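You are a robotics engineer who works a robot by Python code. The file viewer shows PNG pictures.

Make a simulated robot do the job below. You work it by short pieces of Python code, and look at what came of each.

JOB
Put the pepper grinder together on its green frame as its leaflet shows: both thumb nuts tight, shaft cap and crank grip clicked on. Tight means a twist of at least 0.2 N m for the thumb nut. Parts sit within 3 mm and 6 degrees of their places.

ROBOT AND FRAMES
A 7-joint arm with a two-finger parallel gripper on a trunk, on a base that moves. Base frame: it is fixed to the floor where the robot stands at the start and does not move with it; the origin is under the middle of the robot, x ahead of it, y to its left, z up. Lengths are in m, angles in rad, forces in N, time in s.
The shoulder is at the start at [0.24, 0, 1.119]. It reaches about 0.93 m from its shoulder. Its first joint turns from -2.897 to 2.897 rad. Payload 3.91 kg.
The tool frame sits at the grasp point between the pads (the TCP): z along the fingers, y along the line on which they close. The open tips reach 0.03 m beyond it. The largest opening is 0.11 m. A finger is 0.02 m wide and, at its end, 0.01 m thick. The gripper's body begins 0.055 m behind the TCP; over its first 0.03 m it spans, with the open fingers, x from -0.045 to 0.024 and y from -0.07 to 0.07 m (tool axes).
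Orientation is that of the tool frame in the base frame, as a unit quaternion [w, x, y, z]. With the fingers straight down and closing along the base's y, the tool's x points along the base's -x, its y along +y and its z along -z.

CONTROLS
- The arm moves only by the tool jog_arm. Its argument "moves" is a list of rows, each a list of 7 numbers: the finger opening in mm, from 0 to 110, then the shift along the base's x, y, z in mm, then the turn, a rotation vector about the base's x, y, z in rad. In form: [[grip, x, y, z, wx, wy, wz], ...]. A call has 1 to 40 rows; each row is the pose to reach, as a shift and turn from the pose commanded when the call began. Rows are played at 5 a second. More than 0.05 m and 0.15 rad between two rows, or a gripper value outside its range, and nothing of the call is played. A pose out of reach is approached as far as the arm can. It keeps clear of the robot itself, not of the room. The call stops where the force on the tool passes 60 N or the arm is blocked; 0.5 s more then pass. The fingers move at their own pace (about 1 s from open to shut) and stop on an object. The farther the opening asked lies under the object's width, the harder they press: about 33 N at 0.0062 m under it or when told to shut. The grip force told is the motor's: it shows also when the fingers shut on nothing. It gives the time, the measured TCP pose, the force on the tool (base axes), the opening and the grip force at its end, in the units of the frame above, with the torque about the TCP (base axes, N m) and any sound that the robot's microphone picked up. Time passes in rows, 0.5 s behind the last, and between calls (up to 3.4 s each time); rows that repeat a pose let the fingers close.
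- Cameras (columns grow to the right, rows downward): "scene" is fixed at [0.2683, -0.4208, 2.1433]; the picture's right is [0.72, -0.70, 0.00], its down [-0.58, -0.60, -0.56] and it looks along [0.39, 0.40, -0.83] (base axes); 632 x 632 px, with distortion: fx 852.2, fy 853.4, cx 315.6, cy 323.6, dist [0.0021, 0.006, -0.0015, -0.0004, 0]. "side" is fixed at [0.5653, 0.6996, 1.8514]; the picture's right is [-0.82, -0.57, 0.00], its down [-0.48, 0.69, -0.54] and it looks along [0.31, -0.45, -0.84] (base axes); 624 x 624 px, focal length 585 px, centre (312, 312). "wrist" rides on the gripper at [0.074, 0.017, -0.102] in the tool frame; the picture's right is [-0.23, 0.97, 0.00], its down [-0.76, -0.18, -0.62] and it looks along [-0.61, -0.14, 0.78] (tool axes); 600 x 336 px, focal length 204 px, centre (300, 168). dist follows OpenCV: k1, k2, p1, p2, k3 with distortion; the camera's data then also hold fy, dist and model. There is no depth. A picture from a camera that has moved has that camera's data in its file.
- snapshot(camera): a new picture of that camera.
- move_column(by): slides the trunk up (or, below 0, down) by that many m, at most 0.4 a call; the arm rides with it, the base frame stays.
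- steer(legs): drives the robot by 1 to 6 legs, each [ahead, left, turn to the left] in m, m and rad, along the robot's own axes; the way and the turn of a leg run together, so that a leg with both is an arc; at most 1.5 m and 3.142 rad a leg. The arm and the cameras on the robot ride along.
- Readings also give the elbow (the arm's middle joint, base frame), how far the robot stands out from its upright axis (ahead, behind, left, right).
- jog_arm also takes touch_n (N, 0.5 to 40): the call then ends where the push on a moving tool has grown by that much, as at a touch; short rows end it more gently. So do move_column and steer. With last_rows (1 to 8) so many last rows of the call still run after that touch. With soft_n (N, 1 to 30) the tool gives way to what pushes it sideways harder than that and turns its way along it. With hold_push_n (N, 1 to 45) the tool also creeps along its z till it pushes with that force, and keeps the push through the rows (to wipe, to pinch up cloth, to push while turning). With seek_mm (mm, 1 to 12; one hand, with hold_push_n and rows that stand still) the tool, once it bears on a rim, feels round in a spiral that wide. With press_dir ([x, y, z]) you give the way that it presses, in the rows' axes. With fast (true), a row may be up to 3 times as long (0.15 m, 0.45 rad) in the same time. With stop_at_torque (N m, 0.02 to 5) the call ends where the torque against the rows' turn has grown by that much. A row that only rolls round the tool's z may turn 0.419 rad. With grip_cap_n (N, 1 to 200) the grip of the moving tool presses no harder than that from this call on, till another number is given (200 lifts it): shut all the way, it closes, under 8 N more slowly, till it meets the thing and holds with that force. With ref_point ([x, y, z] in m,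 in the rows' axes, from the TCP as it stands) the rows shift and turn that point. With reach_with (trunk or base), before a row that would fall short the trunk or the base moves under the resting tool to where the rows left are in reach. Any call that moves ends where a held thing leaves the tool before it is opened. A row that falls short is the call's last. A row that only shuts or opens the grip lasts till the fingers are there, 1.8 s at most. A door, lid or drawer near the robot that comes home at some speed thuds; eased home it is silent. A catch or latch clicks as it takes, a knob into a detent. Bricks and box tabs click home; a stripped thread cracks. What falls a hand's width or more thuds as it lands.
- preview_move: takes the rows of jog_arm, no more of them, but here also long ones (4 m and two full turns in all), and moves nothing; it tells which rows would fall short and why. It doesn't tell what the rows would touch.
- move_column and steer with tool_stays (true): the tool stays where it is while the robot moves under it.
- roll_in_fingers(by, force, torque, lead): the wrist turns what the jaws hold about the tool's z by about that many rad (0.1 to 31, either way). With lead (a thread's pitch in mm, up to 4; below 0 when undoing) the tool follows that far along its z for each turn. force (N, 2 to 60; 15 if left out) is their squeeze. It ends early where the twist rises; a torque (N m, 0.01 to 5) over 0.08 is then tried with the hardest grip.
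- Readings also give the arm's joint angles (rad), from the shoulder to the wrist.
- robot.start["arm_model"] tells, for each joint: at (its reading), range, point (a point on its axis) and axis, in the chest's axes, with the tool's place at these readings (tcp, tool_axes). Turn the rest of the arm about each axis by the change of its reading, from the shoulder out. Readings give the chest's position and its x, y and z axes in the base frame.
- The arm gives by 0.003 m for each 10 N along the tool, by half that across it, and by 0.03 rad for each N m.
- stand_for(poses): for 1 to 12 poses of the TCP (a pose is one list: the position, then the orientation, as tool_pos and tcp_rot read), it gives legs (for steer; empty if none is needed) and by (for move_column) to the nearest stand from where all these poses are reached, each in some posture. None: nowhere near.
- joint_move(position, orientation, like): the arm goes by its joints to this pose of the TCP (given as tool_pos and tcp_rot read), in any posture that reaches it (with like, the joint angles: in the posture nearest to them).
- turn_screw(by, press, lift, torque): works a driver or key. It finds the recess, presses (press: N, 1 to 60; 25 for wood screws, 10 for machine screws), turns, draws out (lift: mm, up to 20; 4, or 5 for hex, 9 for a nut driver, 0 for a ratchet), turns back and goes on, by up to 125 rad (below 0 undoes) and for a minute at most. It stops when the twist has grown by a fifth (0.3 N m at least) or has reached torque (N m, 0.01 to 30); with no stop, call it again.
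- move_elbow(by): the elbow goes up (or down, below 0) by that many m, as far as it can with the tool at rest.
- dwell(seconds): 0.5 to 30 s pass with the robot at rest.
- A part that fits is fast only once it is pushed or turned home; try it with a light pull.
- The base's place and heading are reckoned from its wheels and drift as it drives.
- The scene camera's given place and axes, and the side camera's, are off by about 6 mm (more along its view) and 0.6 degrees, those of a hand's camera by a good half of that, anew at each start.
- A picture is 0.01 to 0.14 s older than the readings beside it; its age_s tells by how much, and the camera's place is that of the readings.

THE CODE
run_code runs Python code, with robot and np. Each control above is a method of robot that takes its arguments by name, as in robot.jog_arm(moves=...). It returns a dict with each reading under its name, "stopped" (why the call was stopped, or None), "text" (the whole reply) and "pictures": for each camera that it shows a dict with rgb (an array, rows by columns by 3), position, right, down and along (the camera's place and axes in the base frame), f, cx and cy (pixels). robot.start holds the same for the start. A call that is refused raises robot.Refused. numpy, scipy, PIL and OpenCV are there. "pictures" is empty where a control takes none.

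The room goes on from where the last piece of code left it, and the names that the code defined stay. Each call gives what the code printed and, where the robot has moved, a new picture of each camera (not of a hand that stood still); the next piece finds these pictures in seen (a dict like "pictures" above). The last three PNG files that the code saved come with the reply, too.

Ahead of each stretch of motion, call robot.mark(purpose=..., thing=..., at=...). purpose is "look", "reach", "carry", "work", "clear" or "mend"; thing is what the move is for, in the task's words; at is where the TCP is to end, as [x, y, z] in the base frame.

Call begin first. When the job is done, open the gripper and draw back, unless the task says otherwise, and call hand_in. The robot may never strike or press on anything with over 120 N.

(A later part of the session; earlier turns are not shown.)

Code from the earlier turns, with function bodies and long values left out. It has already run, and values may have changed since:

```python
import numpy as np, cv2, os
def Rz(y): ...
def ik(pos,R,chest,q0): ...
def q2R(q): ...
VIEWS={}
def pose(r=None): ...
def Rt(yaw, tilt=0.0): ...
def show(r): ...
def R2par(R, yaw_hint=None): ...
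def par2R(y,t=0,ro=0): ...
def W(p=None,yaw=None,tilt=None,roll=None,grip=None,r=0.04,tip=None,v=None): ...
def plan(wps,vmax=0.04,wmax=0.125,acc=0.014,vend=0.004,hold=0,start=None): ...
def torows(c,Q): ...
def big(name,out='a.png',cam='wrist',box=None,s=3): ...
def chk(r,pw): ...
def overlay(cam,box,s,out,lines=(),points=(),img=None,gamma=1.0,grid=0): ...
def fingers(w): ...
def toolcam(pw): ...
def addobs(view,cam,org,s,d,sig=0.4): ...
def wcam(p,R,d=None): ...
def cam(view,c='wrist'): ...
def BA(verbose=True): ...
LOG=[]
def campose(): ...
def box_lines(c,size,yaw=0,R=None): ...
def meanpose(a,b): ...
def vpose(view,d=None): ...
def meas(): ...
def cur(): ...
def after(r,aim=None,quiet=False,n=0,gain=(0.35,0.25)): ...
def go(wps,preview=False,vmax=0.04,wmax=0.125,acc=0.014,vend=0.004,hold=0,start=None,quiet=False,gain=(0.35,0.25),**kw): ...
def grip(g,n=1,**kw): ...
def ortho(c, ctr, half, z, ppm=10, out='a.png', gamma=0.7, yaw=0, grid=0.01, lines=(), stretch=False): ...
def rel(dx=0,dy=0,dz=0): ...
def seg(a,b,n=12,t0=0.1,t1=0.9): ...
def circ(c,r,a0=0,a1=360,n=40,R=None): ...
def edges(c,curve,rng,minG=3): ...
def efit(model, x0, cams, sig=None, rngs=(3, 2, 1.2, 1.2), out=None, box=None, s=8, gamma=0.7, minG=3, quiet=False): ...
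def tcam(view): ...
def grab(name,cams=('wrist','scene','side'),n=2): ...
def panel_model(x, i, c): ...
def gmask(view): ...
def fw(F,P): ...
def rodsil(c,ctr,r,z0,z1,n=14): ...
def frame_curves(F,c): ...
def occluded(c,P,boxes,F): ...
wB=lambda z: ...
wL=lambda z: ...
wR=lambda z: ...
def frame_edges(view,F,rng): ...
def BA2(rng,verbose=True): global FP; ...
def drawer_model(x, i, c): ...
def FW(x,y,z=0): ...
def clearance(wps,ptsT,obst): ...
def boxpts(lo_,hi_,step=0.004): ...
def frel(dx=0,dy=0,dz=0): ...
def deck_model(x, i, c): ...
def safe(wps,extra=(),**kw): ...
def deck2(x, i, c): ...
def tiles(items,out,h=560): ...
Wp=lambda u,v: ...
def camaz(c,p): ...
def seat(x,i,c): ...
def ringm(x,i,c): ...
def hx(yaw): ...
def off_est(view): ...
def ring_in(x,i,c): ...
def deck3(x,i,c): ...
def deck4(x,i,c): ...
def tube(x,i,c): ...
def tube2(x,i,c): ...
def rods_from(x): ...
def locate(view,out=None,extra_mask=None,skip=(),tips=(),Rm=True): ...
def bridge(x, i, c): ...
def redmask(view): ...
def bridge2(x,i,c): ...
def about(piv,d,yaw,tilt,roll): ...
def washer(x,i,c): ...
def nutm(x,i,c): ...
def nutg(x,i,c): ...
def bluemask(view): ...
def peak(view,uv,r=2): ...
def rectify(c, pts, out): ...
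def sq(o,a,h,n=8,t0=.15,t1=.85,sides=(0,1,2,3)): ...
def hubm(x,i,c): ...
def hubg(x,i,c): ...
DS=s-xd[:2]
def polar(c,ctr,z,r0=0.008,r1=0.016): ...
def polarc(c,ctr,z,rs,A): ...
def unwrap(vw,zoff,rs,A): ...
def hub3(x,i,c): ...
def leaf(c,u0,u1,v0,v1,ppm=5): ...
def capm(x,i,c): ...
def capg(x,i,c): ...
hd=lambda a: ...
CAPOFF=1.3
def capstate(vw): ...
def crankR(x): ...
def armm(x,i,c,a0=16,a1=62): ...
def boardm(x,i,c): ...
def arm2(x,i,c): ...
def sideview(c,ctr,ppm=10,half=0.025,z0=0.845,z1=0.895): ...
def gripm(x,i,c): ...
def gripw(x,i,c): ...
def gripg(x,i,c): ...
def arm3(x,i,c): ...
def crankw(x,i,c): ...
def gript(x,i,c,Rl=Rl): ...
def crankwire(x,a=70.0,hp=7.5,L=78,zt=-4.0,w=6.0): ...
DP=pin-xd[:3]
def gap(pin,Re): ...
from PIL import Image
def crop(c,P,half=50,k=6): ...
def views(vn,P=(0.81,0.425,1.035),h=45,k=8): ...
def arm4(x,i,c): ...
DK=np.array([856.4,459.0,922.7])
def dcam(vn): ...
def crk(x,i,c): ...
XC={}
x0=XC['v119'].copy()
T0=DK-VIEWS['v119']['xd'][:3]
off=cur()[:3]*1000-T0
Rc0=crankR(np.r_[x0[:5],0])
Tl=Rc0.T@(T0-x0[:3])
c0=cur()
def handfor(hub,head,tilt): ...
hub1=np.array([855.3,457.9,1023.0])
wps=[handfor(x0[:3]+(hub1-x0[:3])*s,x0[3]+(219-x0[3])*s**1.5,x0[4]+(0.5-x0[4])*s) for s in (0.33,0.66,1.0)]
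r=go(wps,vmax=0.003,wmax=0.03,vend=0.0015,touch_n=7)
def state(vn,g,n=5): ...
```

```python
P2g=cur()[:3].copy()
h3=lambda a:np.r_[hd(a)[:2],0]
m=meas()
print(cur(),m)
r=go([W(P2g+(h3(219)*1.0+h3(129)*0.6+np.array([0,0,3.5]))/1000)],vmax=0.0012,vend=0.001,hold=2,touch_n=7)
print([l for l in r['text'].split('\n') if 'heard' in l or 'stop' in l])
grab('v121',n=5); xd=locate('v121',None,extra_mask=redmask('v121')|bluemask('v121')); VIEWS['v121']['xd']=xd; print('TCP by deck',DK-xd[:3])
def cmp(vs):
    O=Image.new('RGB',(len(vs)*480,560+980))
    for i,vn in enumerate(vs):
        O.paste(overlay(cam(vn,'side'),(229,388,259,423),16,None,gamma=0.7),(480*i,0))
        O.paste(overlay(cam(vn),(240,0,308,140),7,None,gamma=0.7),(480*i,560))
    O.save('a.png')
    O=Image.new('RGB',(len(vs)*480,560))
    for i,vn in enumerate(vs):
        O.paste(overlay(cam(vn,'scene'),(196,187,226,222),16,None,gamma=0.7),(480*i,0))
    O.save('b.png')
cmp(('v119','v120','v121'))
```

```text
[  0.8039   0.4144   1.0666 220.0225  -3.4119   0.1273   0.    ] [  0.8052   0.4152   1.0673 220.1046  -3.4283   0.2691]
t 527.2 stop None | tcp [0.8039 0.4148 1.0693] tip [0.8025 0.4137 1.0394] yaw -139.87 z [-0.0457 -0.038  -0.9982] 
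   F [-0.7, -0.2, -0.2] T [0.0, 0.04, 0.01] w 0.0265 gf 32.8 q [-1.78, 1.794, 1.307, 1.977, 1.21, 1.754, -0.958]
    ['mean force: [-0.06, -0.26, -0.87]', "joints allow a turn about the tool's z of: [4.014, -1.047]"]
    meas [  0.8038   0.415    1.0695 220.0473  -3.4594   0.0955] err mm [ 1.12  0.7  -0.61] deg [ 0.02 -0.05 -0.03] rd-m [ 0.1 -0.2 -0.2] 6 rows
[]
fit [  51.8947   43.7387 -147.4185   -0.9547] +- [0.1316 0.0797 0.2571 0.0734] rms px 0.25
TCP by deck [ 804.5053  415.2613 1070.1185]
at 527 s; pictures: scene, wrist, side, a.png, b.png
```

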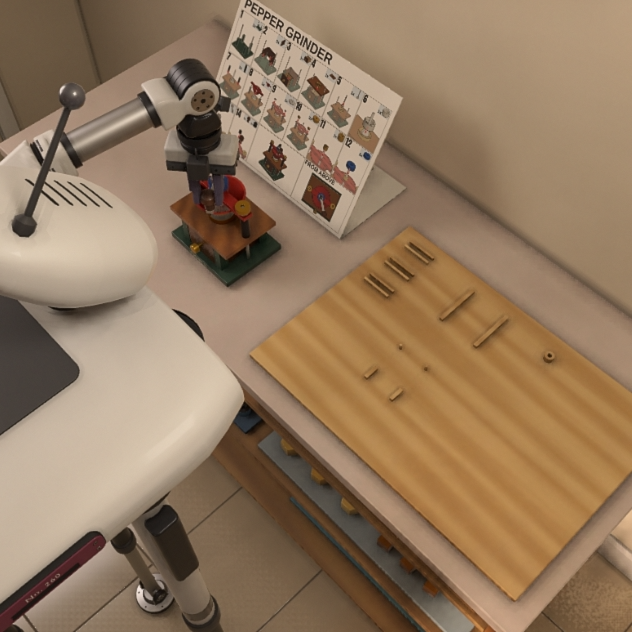

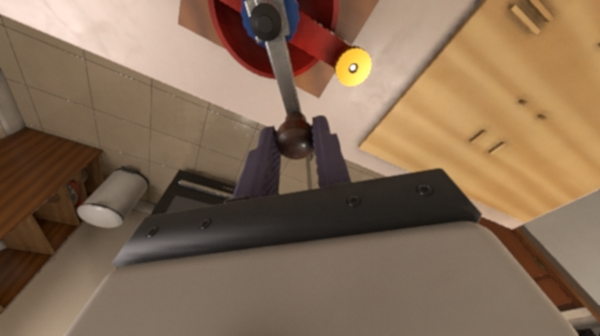

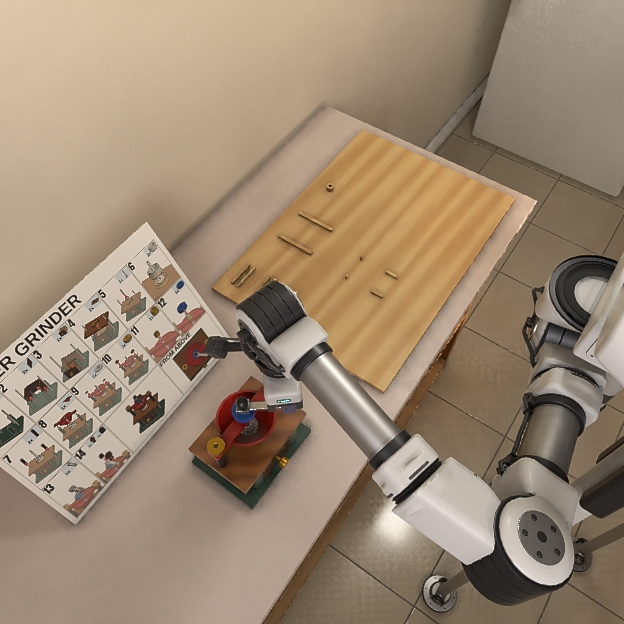

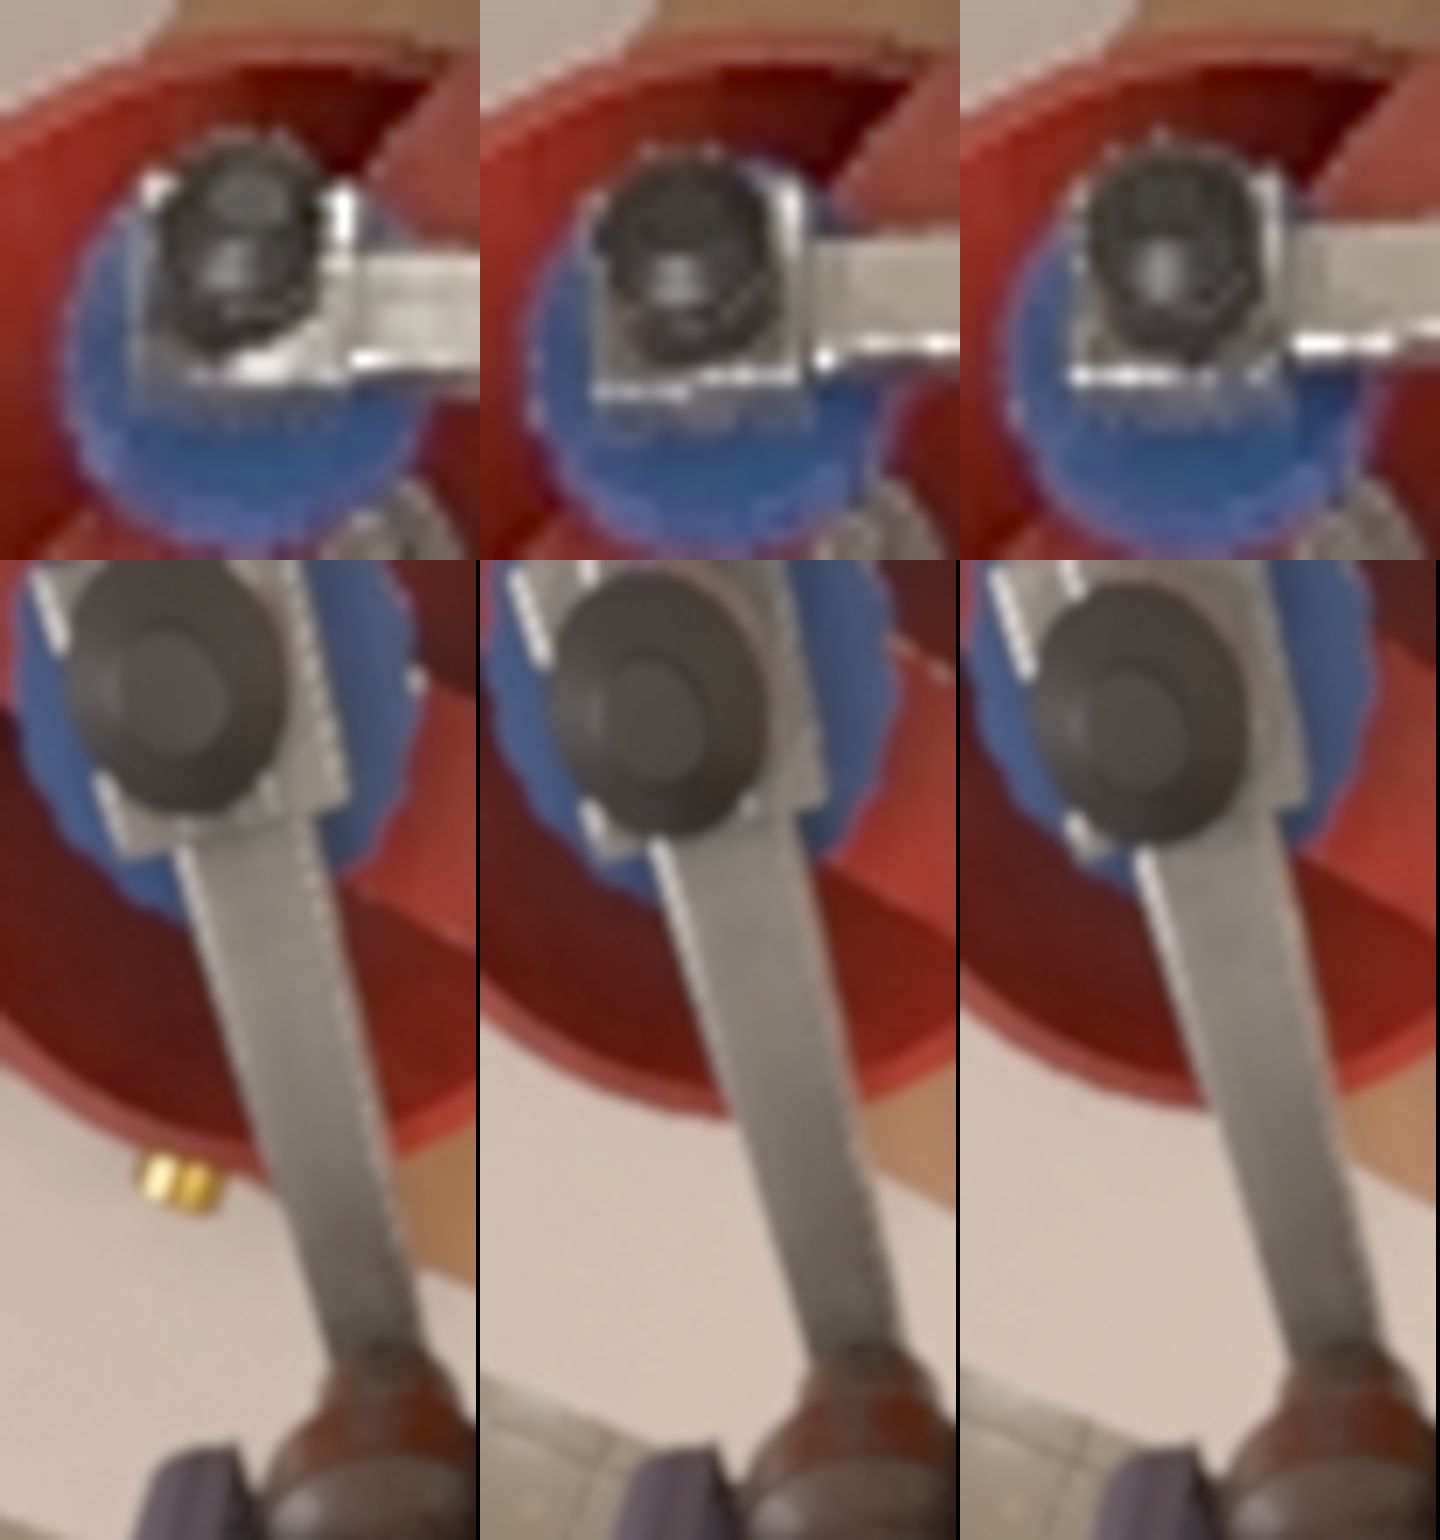

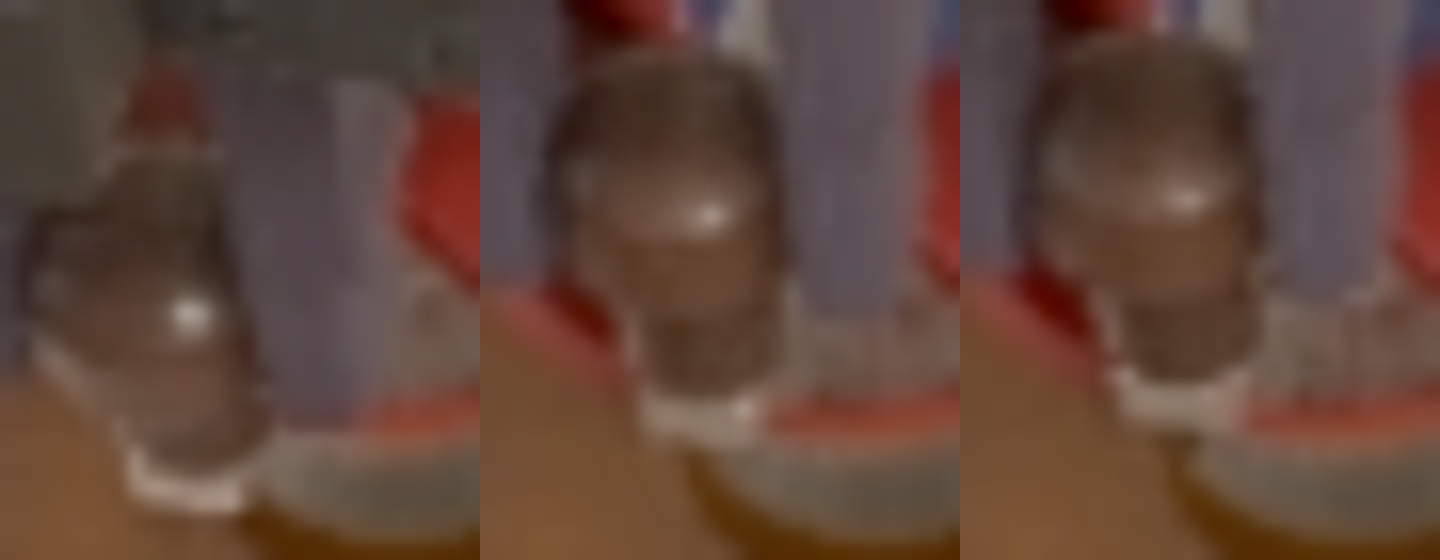

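```python
np.set_printoptions(linewidth=200)
for i,(aim,m,rd,st) in list(enumerate(LOG))[-28:]:
    print(i,None if aim is None else aim.round(4),m[:3].round(4),(st or '')[:30])
print([k for k in VIEWS if k.startswith('v1') and len(k)>=4])
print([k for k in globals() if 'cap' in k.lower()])
```

```text
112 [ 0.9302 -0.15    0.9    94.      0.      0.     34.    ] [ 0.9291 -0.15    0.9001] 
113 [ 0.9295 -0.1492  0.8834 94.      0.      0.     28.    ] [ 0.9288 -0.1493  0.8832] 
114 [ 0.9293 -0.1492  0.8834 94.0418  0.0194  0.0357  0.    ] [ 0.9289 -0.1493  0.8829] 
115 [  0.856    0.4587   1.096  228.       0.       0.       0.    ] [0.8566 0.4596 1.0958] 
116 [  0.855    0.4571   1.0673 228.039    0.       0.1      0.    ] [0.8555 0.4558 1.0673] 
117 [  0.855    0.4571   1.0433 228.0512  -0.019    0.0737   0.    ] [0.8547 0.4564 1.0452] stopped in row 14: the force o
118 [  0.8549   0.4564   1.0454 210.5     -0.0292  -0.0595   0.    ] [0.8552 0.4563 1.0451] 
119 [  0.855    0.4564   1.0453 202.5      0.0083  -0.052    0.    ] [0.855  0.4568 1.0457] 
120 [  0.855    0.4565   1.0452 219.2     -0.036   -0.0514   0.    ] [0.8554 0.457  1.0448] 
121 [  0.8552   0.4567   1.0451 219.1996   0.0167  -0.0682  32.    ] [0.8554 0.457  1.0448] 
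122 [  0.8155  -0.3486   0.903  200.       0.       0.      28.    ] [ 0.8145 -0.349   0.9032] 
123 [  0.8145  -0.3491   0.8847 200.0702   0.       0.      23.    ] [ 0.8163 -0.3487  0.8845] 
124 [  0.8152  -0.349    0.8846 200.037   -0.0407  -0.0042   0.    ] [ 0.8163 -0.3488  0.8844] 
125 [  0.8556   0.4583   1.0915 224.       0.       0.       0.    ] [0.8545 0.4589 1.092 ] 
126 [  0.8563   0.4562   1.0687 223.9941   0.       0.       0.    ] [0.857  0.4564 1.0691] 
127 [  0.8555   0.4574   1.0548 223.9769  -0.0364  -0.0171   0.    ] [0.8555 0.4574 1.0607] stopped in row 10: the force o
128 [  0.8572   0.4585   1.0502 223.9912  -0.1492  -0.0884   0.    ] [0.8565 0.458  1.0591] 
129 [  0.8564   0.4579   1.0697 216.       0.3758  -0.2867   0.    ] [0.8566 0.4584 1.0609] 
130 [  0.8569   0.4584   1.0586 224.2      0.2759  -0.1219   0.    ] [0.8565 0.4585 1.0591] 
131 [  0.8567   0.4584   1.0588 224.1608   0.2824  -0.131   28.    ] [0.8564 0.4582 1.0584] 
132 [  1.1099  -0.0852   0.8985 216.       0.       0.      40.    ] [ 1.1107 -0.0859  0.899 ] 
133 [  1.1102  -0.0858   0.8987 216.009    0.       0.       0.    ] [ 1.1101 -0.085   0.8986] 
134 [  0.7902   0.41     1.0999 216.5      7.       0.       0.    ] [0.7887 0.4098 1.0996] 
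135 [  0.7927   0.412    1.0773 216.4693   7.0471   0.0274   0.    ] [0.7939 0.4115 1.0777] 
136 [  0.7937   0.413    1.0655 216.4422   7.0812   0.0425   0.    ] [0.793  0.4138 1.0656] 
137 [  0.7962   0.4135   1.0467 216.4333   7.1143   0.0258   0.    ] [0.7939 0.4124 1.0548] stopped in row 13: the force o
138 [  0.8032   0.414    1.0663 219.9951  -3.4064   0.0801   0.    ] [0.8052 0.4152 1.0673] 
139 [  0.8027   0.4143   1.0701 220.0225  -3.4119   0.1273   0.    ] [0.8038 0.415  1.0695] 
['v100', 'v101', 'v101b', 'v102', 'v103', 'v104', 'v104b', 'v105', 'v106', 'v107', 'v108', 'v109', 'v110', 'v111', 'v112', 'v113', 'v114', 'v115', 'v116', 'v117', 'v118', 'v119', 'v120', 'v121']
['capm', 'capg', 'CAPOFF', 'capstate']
at 527 s; pictures: none, as the robot has not moved
```

```python
off=np.array([-0.4,-0.6,-0.9])
hubA=np.array([855.5,458.1,1023.6]); hubB=np.array([854.6,457.3,1024.3])
wps=[handfor(hubA,219,2.0),handfor((hubA+hubB)/2,219,5.2),handfor(hubB,219,8.5)]
for w in wps: print(w['p'],w['yaw'],w['tilt'])
robot.mark(purpose='carry',thing='crank grip',at=[float(a) for a in wps[-1]['p']])
r=go(wps,vmax=0.003,wmax=0.03,vend=0.0015,touch_n=6)
print([l for l in r['text'].split('\n') if 'heard' in l or 'stop' in l])
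grab('v122',n=5); xd=locate('v122',None,extra_mask=redmask('v122')|bluemask('v122')); VIEWS['v122']['xd']=xd; print('TCP by deck',DK-xd[:3])
XC['v122']=efit(crk,[854.6,457.3,1024.3,219,8.5],[dcam('v122'),cam('v122','scene'),cam('v122','side')],[2,2,1.5,5,5],rngs=(2.5,1.5,1),out='c.png',s=10)
cmp(('v119','v121','v122'))
```

```text
[0.802  0.4133 1.0657] 219.9950580828944 -1.9064102457022614
[0.7998 0.4115 1.0622] 219.9950580828944 1.293589754297738
[0.7976 0.4097 1.0583] 219.9950580828944 4.593589754297739
t 528.8 stop None | tcp [0.799  0.4098 1.059 ] tip [0.8008 0.4114 1.0291] yaw -140.08 z [ 0.0612  0.0541 -0.9967] 
   F [0.2, -0.3, 0.5] T [-0.03, -0.04, -0.04] w 0.0265 gf 32.7 q [-1.852, 1.773, 1.29, 2.112, 1.319, 1.658, -1.002]
    ["joints allow a turn about the tool's z of: [4.014, -1.571]"]
    meas [  0.7986   0.4095   1.0585 219.9385   4.6852   0.0857] err mm [ 0.91 -0.24  0.11] deg [-0.06  0.09 -0.03] rd-m [0.4 0.3 0.5] 6 rows
[]
fit [  57.8549   48.9234 -136.1058   -0.9041] +- [0.1144 0.0632 0.2138 0.0676] rms px 0.23
TCP by deck [ 798.5451  410.0766 1058.8058]
fit [ 854.51    456.4816 1024.0706  218.7721    8.8499] +- [0.1058 0.1069 0.4058 0.2249 0.6722] rms px 0.43
at 529 s; pictures: scene, wrist, side, c.png, a.png, b.png
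```

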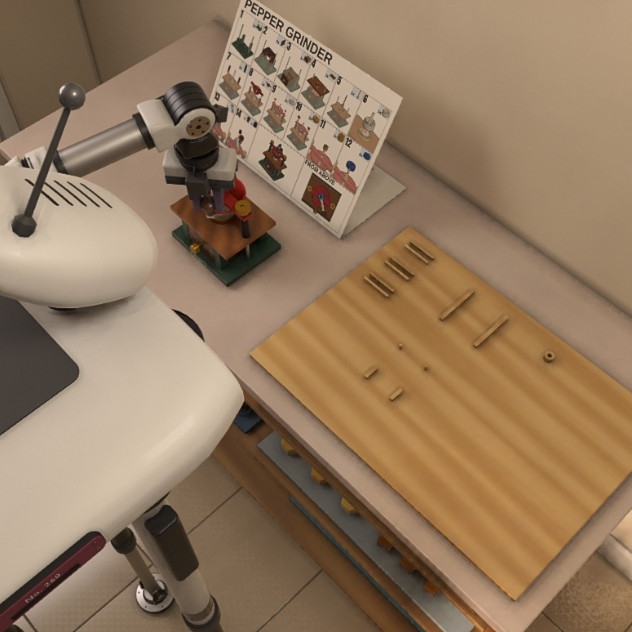

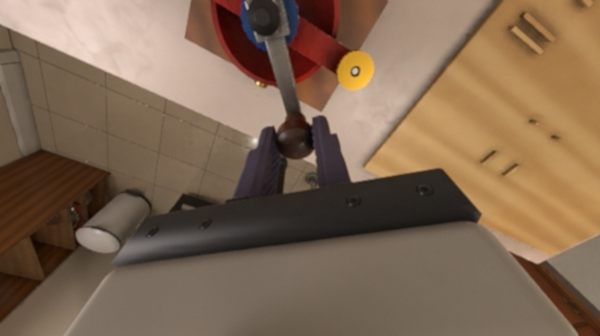

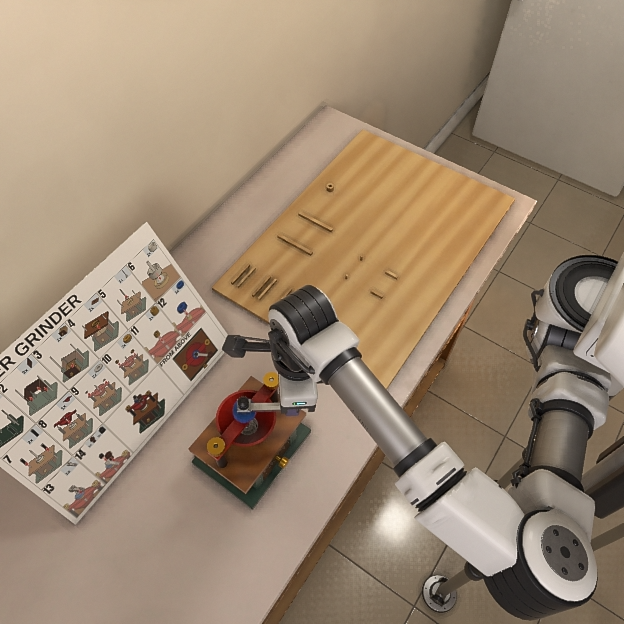

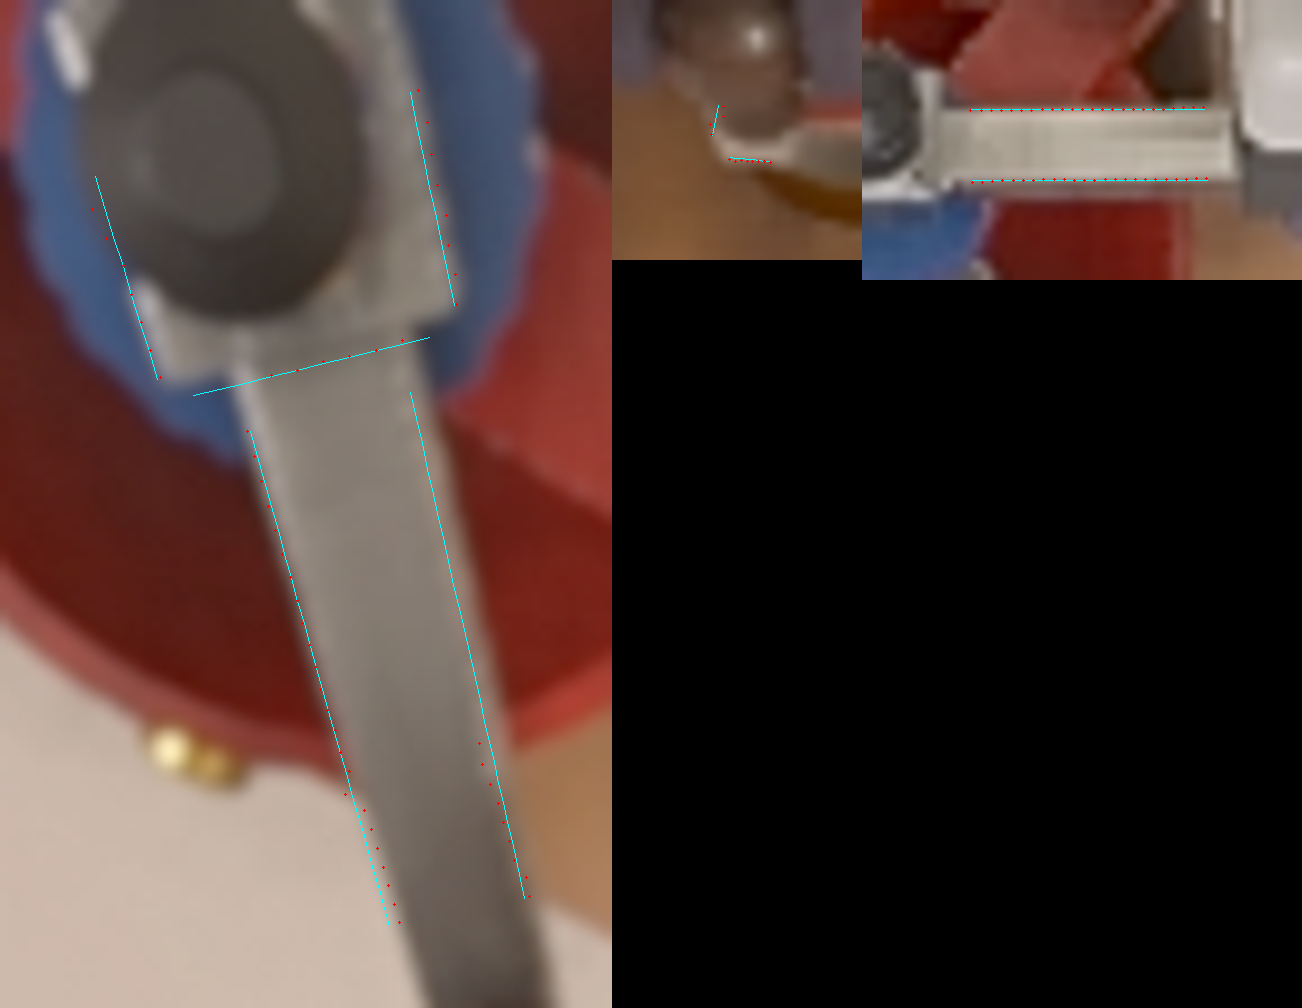

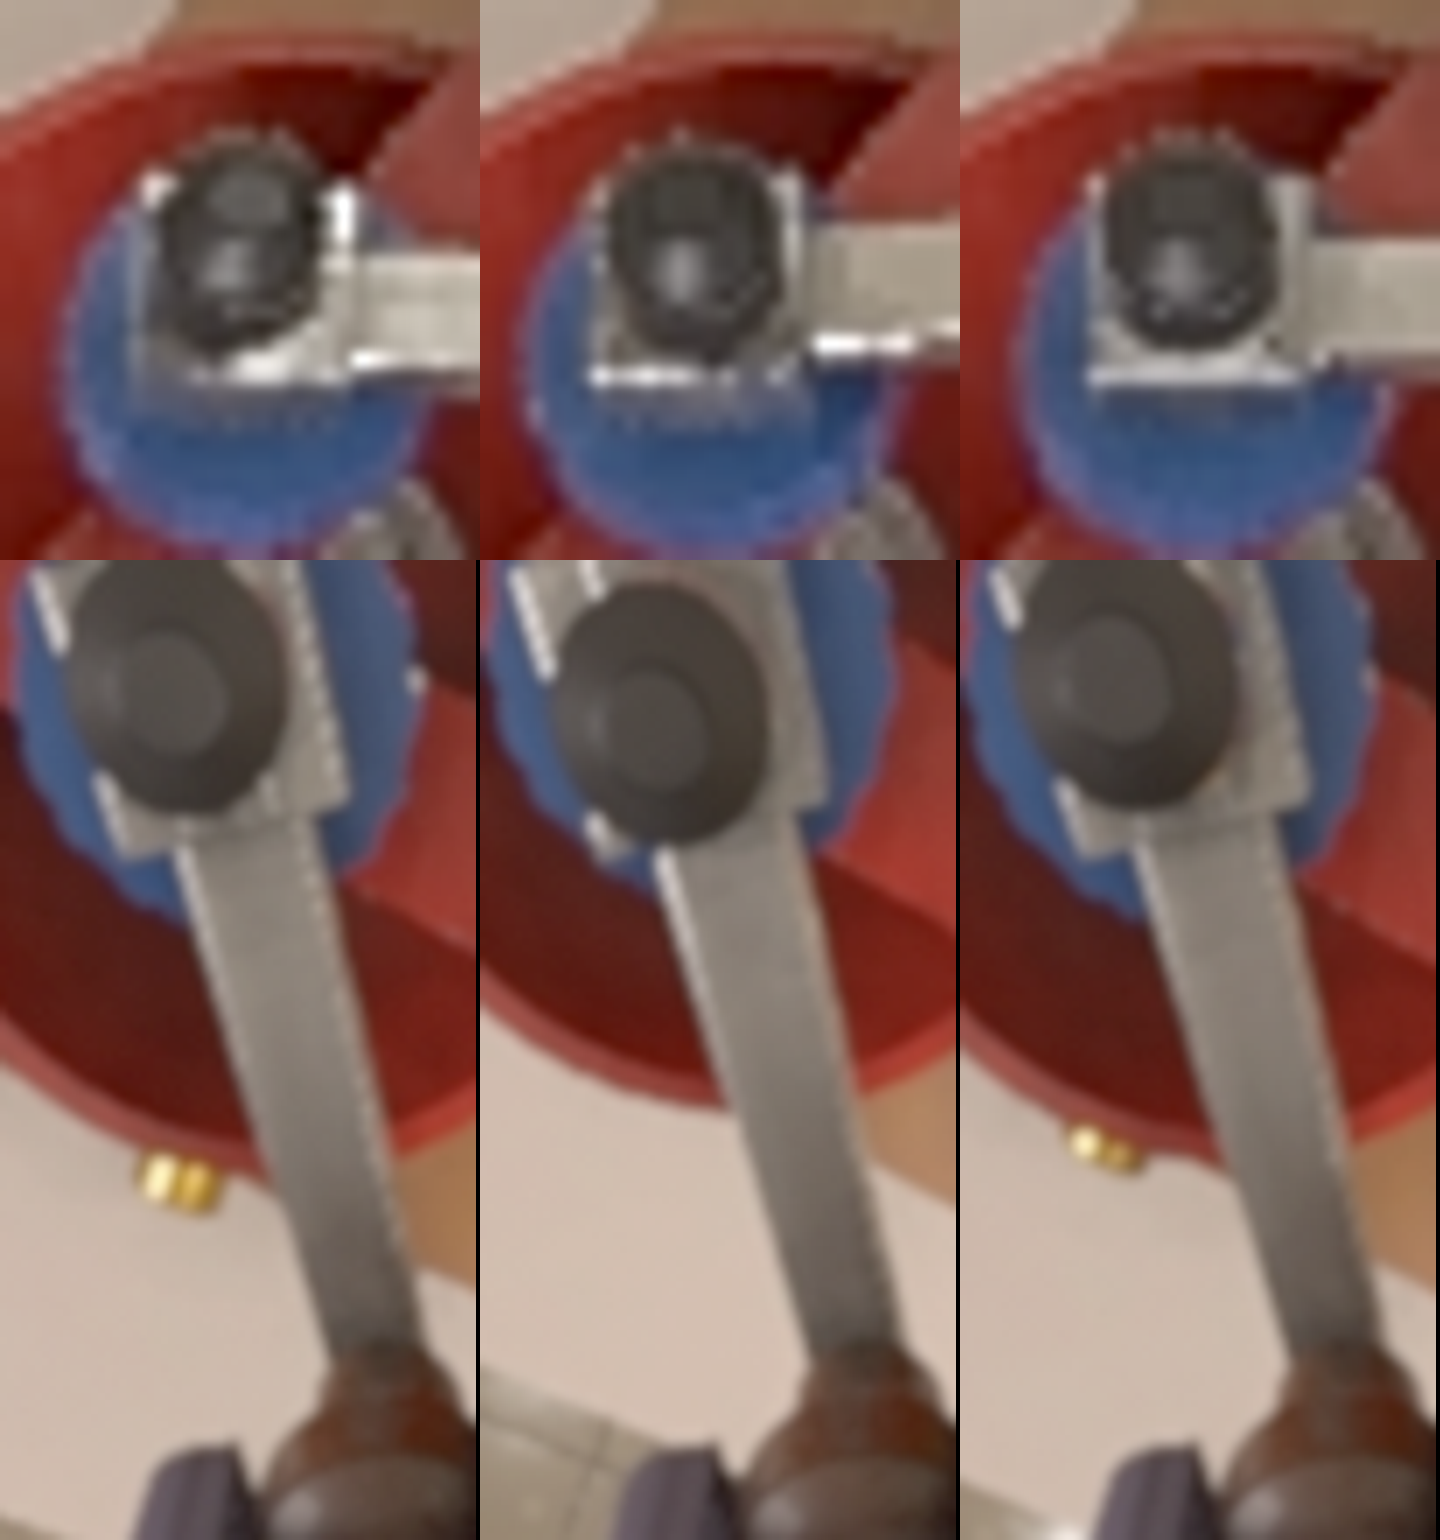

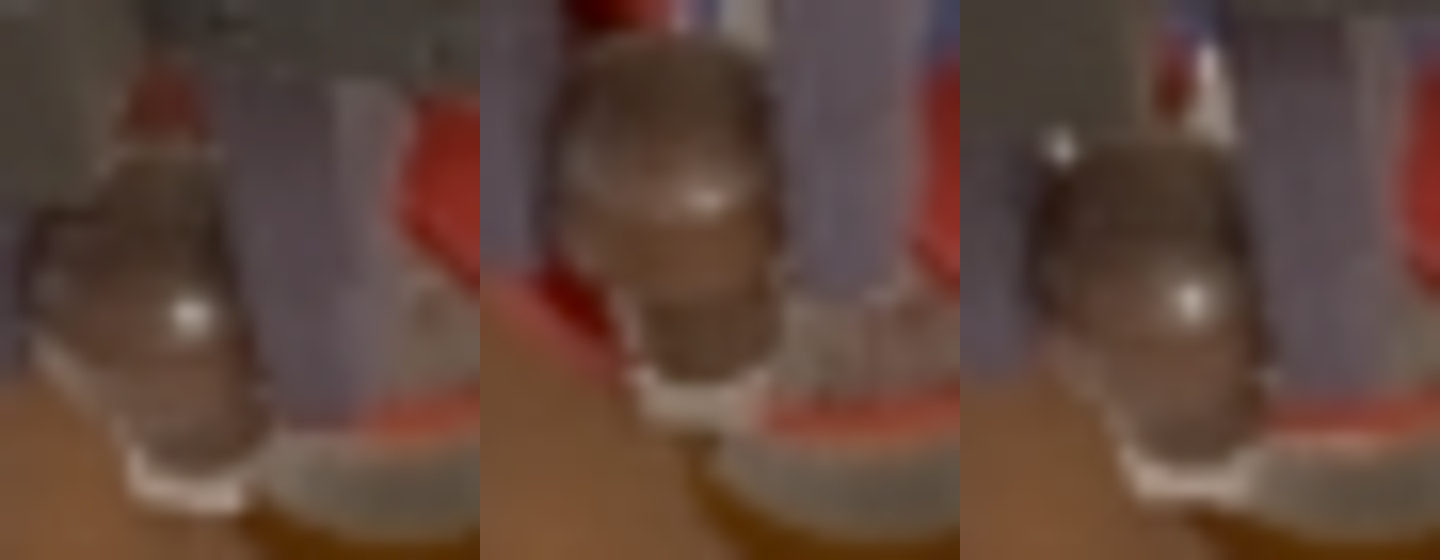

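```python
print(CAPOFF)
robot.mark(purpose='clear',thing='crank grip',at=[float(a) for a in cur()[:3]])
r=grip(42)
print([l for l in r['text'].split('\n') if 'heard' in l or 'stop' in l])
grab('v123',n=5); xd=locate('v123',None,extra_mask=redmask('v123')|bluemask('v123')); VIEWS['v123']['xd']=xd; print('TCP by deck',DK-xd[:3])
XC['v123']=efit(crk,[854.6,457.3,1024.3,219,9],[dcam('v123'),cam('v123','scene'),cam('v123','side')],[2,2,1.5,5,5],rngs=(2.5,1.5,1))
cmp(('v117','v122','v123'))
```

```text
1.3
t 529.5 stop None | tcp [0.7991 0.4099 1.0591] tip [0.801  0.4114 1.0292] yaw -139.98 z [ 0.0625  0.0504 -0.9968] 
   F [-0.4, 0.2, -0.7] T [0.03, -0.01, 0.01] w 0.0424 gf 0.2 q [-1.852, 1.773, 1.288, 2.11, 1.318, 1.658, -1.002]
    ['mean force: [-0.22, -0.13, -0.02]', "joints allow a turn about the tool's z of: [4.014, -1.571]"]
    meas [  0.7986   0.4096   1.0585 219.9954   4.615   -0.0298] err mm [ 0.66 -0.05  0.15] deg [ 0.01 -0.   -0.14] rd-m [0.5 0.3 0.6] 0 rows
[]
fit [  57.8924   48.8839 -136.1353   -0.9228] +- [0.1158 0.0639 0.215  0.0692] rms px 0.22
TCP by deck [ 798.5076  410.1161 1058.8353]
fit [ 854.4844  456.3449 1024.194   218.5415    8.8287] +- [0.0981 0.1002 0.4038 0.2066 0.6774] rms px 0.42
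at 530 s; pictures: scene, wrist, side, a.png, b.png
```

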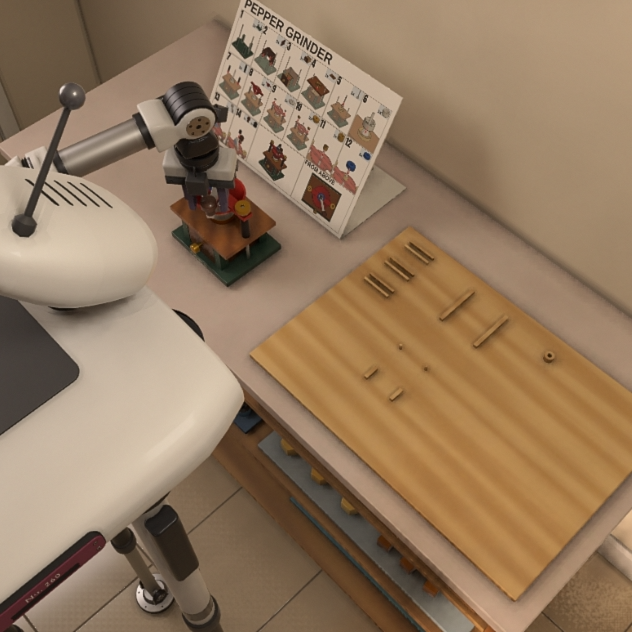

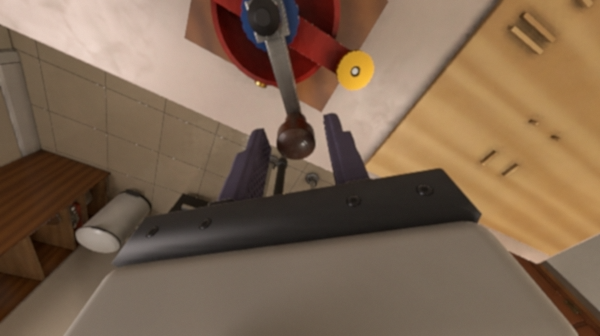

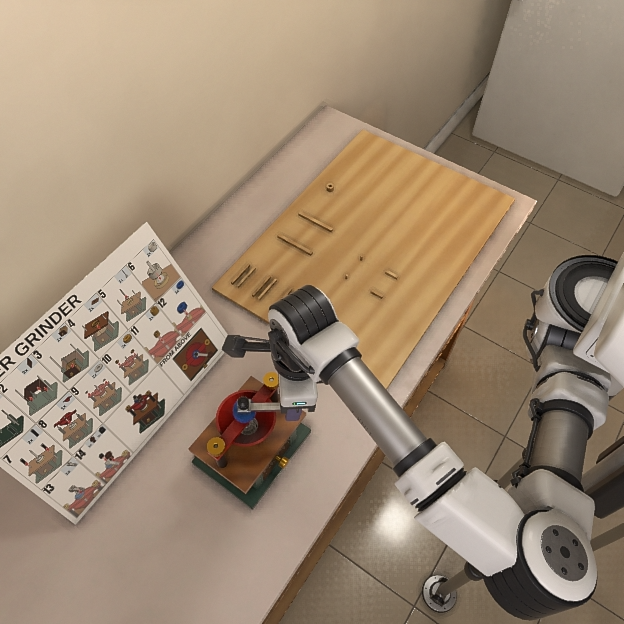

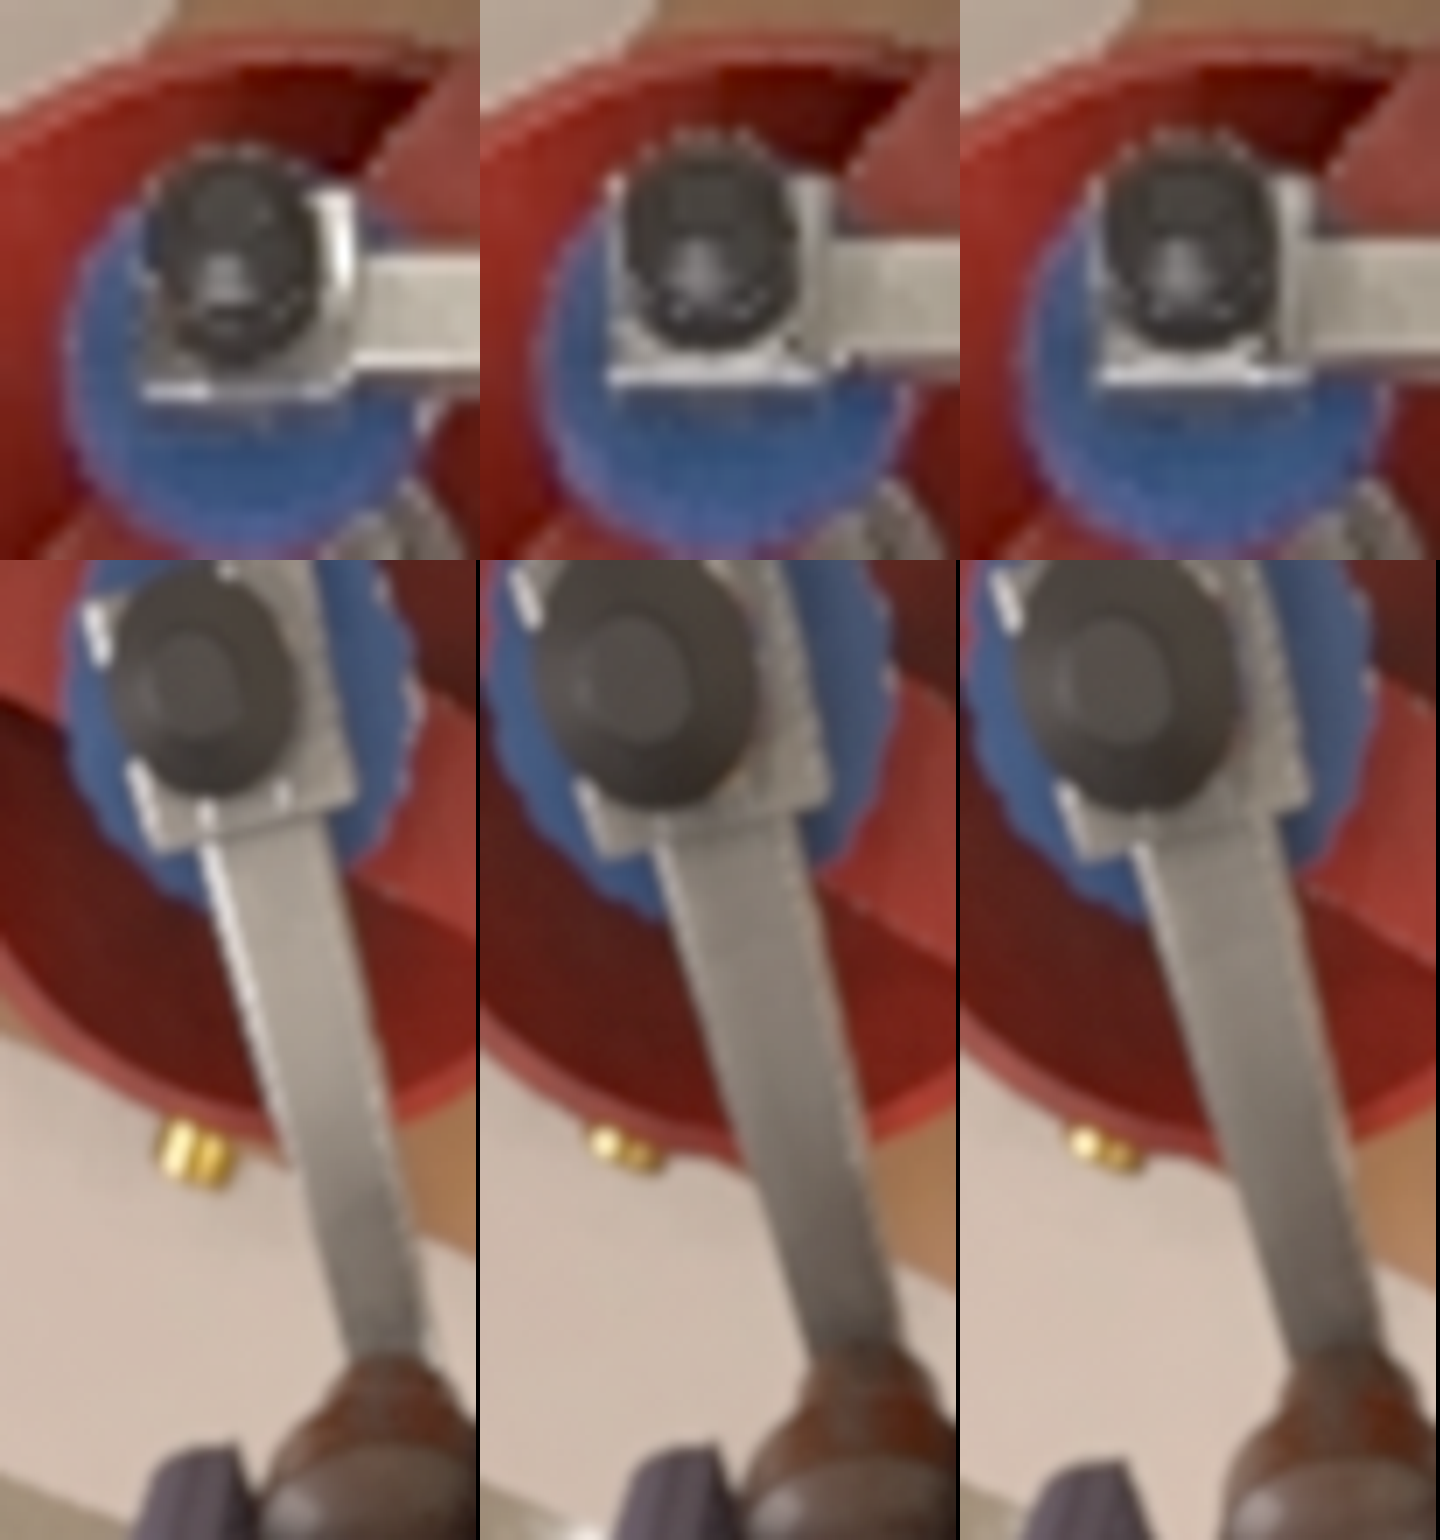

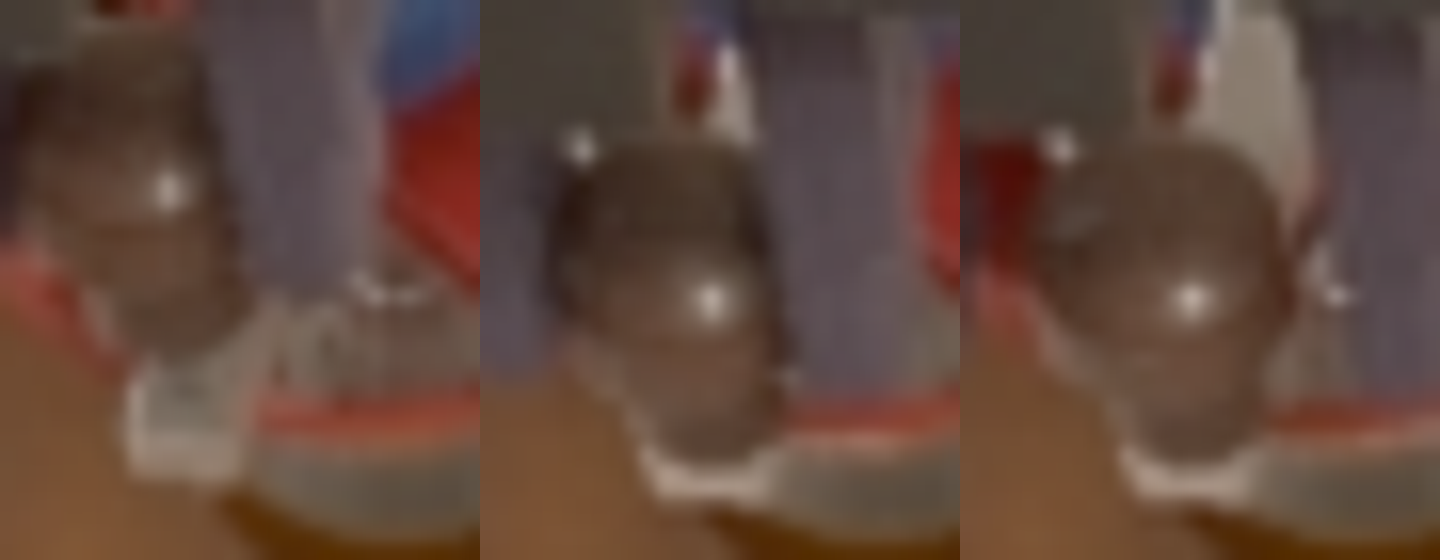

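```python
def capt(x,i,c):
    o=x[:3]/1000
    return [circ(o,x[3]/1000,n=40),circ(o+np.array([x[6],x[7],x[5]])/1000,x[4]/1000,n=24)]
for vn in ('v117','v118','v119','v121','v122','v123'):
    x=efit(capt,[854.6,457.5,1037,9,4.0,6,0,0],[dcam(vn)],[3,3,4,.01,.5,.01,1,1],rngs=(3,2,1.2),out='a.png' if vn=='v123' else None,s=14,minG=1)
```

```text
fit [ 854.9428  459.5155 1024.7729    8.9998    3.8192    6.       -0.2154   -0.4258] +- [0.0639 0.1822 0.895  0.01   0.0638 0.01   0.0977 0.1251] rms px 0.37
fit [ 855.0454  459.1151 1026.4073    8.9998    3.8689    6.       -0.1895   -0.485 ] +- [0.0658 0.1367 0.7939 0.01   0.0693 0.01   0.1053 0.1324] rms px 0.30
fit [ 854.2532  457.4773 1029.5006    8.9999    3.8682    6.       -0.9242   -0.9713] +- [0.0833 0.1618 0.8824 0.01   0.0693 0.01   0.1216 0.1198] rms px 0.29
fit [ 854.6884  458.7689 1027.994     8.9999    3.8632    6.        0.0865   -0.2203] +- [0.0914 0.0576 0.5537 0.01   0.0656 0.01   0.0962 0.1032] rms px 0.24
fit [ 854.9978  458.7033 1028.2629    8.9999    3.8435    6.       -0.2478   -0.5354] +- [0.1013 0.1322 0.8966 0.01   0.0672 0.01   0.1061 0.1389] rms px 0.26
fit [ 854.8537  458.4937 1028.5443    8.9999    3.8206    6.       -0.1797   -0.4742] +- [0.0978 0.1232 0.8338 0.01   0.0603 0.01   0.1052 0.1144] rms px 0.31
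at 530 s; pictures: a.png
```

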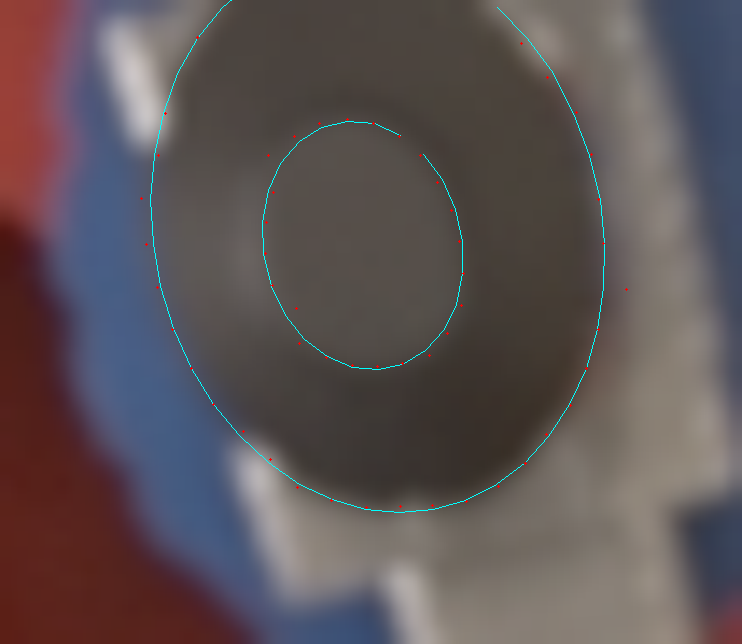

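```python
PC=np.array([0.8553,0.4578,1.0610])
robot.mark(purpose='mend',thing='shaft cap',at=[float(a) for a in PC])
c=cur()
r=go([W(c[:3]*0.5+PC*0.5+[0,0,0.002],tilt=2.0,grip=42,r=0.015),W(PC,yaw=220,tilt=0,roll=0,grip=28)],vmax=0.016,vend=0.003,touch_n=5)
print([l for l in r['text'].split('\n') if 'heard' in l or 'stop' in l])
grab('v124',n=5); xd=locate('v124',None,extra_mask=redmask('v124')|bluemask('v124')); VIEWS['v124']['xd']=xd; print('TCP by deck',DK-xd[:3])
t=tcam('v124')
ims=[overlay(t,(262,90,332,170),11,None,gamma=0.7),overlay(cam('v124','scene'),(185,160,255,240),11,None,gamma=0.8)]
O=Image.new('RGB',(770*2,880)); O.paste(ims[0],(0,0)); O.paste(ims[1],(770,0)); O.save('a.png')
ims=[overlay(tcam(vn),(262,90,332,170),7,None,gamma=0.7) for vn in ('v111','v112','v113')]
O=Image.new('RGB',(490*3,560))
for i,I in enumerate(ims): O.paste(I,(490*i,0))
O.save('b.png')
for vn in ('v110','v111','v112','v113','v114'): print(vn,VIEWS[vn]['est'])
```

```text
t 533.4 stop None | tcp [0.8563 0.4576 1.0598] tip [0.8562 0.4578 1.0298] yaw -140.01 z [-0.0046  0.0068 -1.    ] 
   F [1.0, 0.1, -0.3] T [-0.02, 0.02, 0.02] w 0.0287 gf 0.0 q [-1.672, 1.789, 1.375, 1.798, 1.316, 1.714, -0.862]
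    ["joints allow a turn about the tool's z of: [3.84, -1.92]"]
    meas [  0.856    0.4577   1.0602 219.9894   0.0253   0.4153] err mm [ 0.66 -0.07 -0.8 ] deg [-0.01  0.03  0.42] rd-m [ 0.3 -0.1 -0.4] 6 rows
[]
fit [   1.4627   -0.0174 -137.594    -0.7948] +- [0.0703 0.0725 0.1906 0.084 ] rms px 0.32
TCP by deck [ 854.9373  459.0174 1060.294 ]
v110 [  0.8555   0.4574   1.0607 223.9912  -0.1492  -0.0884   0.    ]
v111 [  0.8565   0.458    1.0591 223.9305   0.3758  -0.2867   0.    ]
v112 [  0.8566   0.4584   1.0609 216.1801   0.2759  -0.1219   0.    ]
v113 [  0.8566   0.4584   1.0586 224.1271   0.2937  -0.1292  28.    ]
v114 [  1.1102  -0.0855   0.8987 216.009   -0.1142  -0.0647  40.    ]
at 533 s; pictures: scene, wrist, side, a.png, b.png
```

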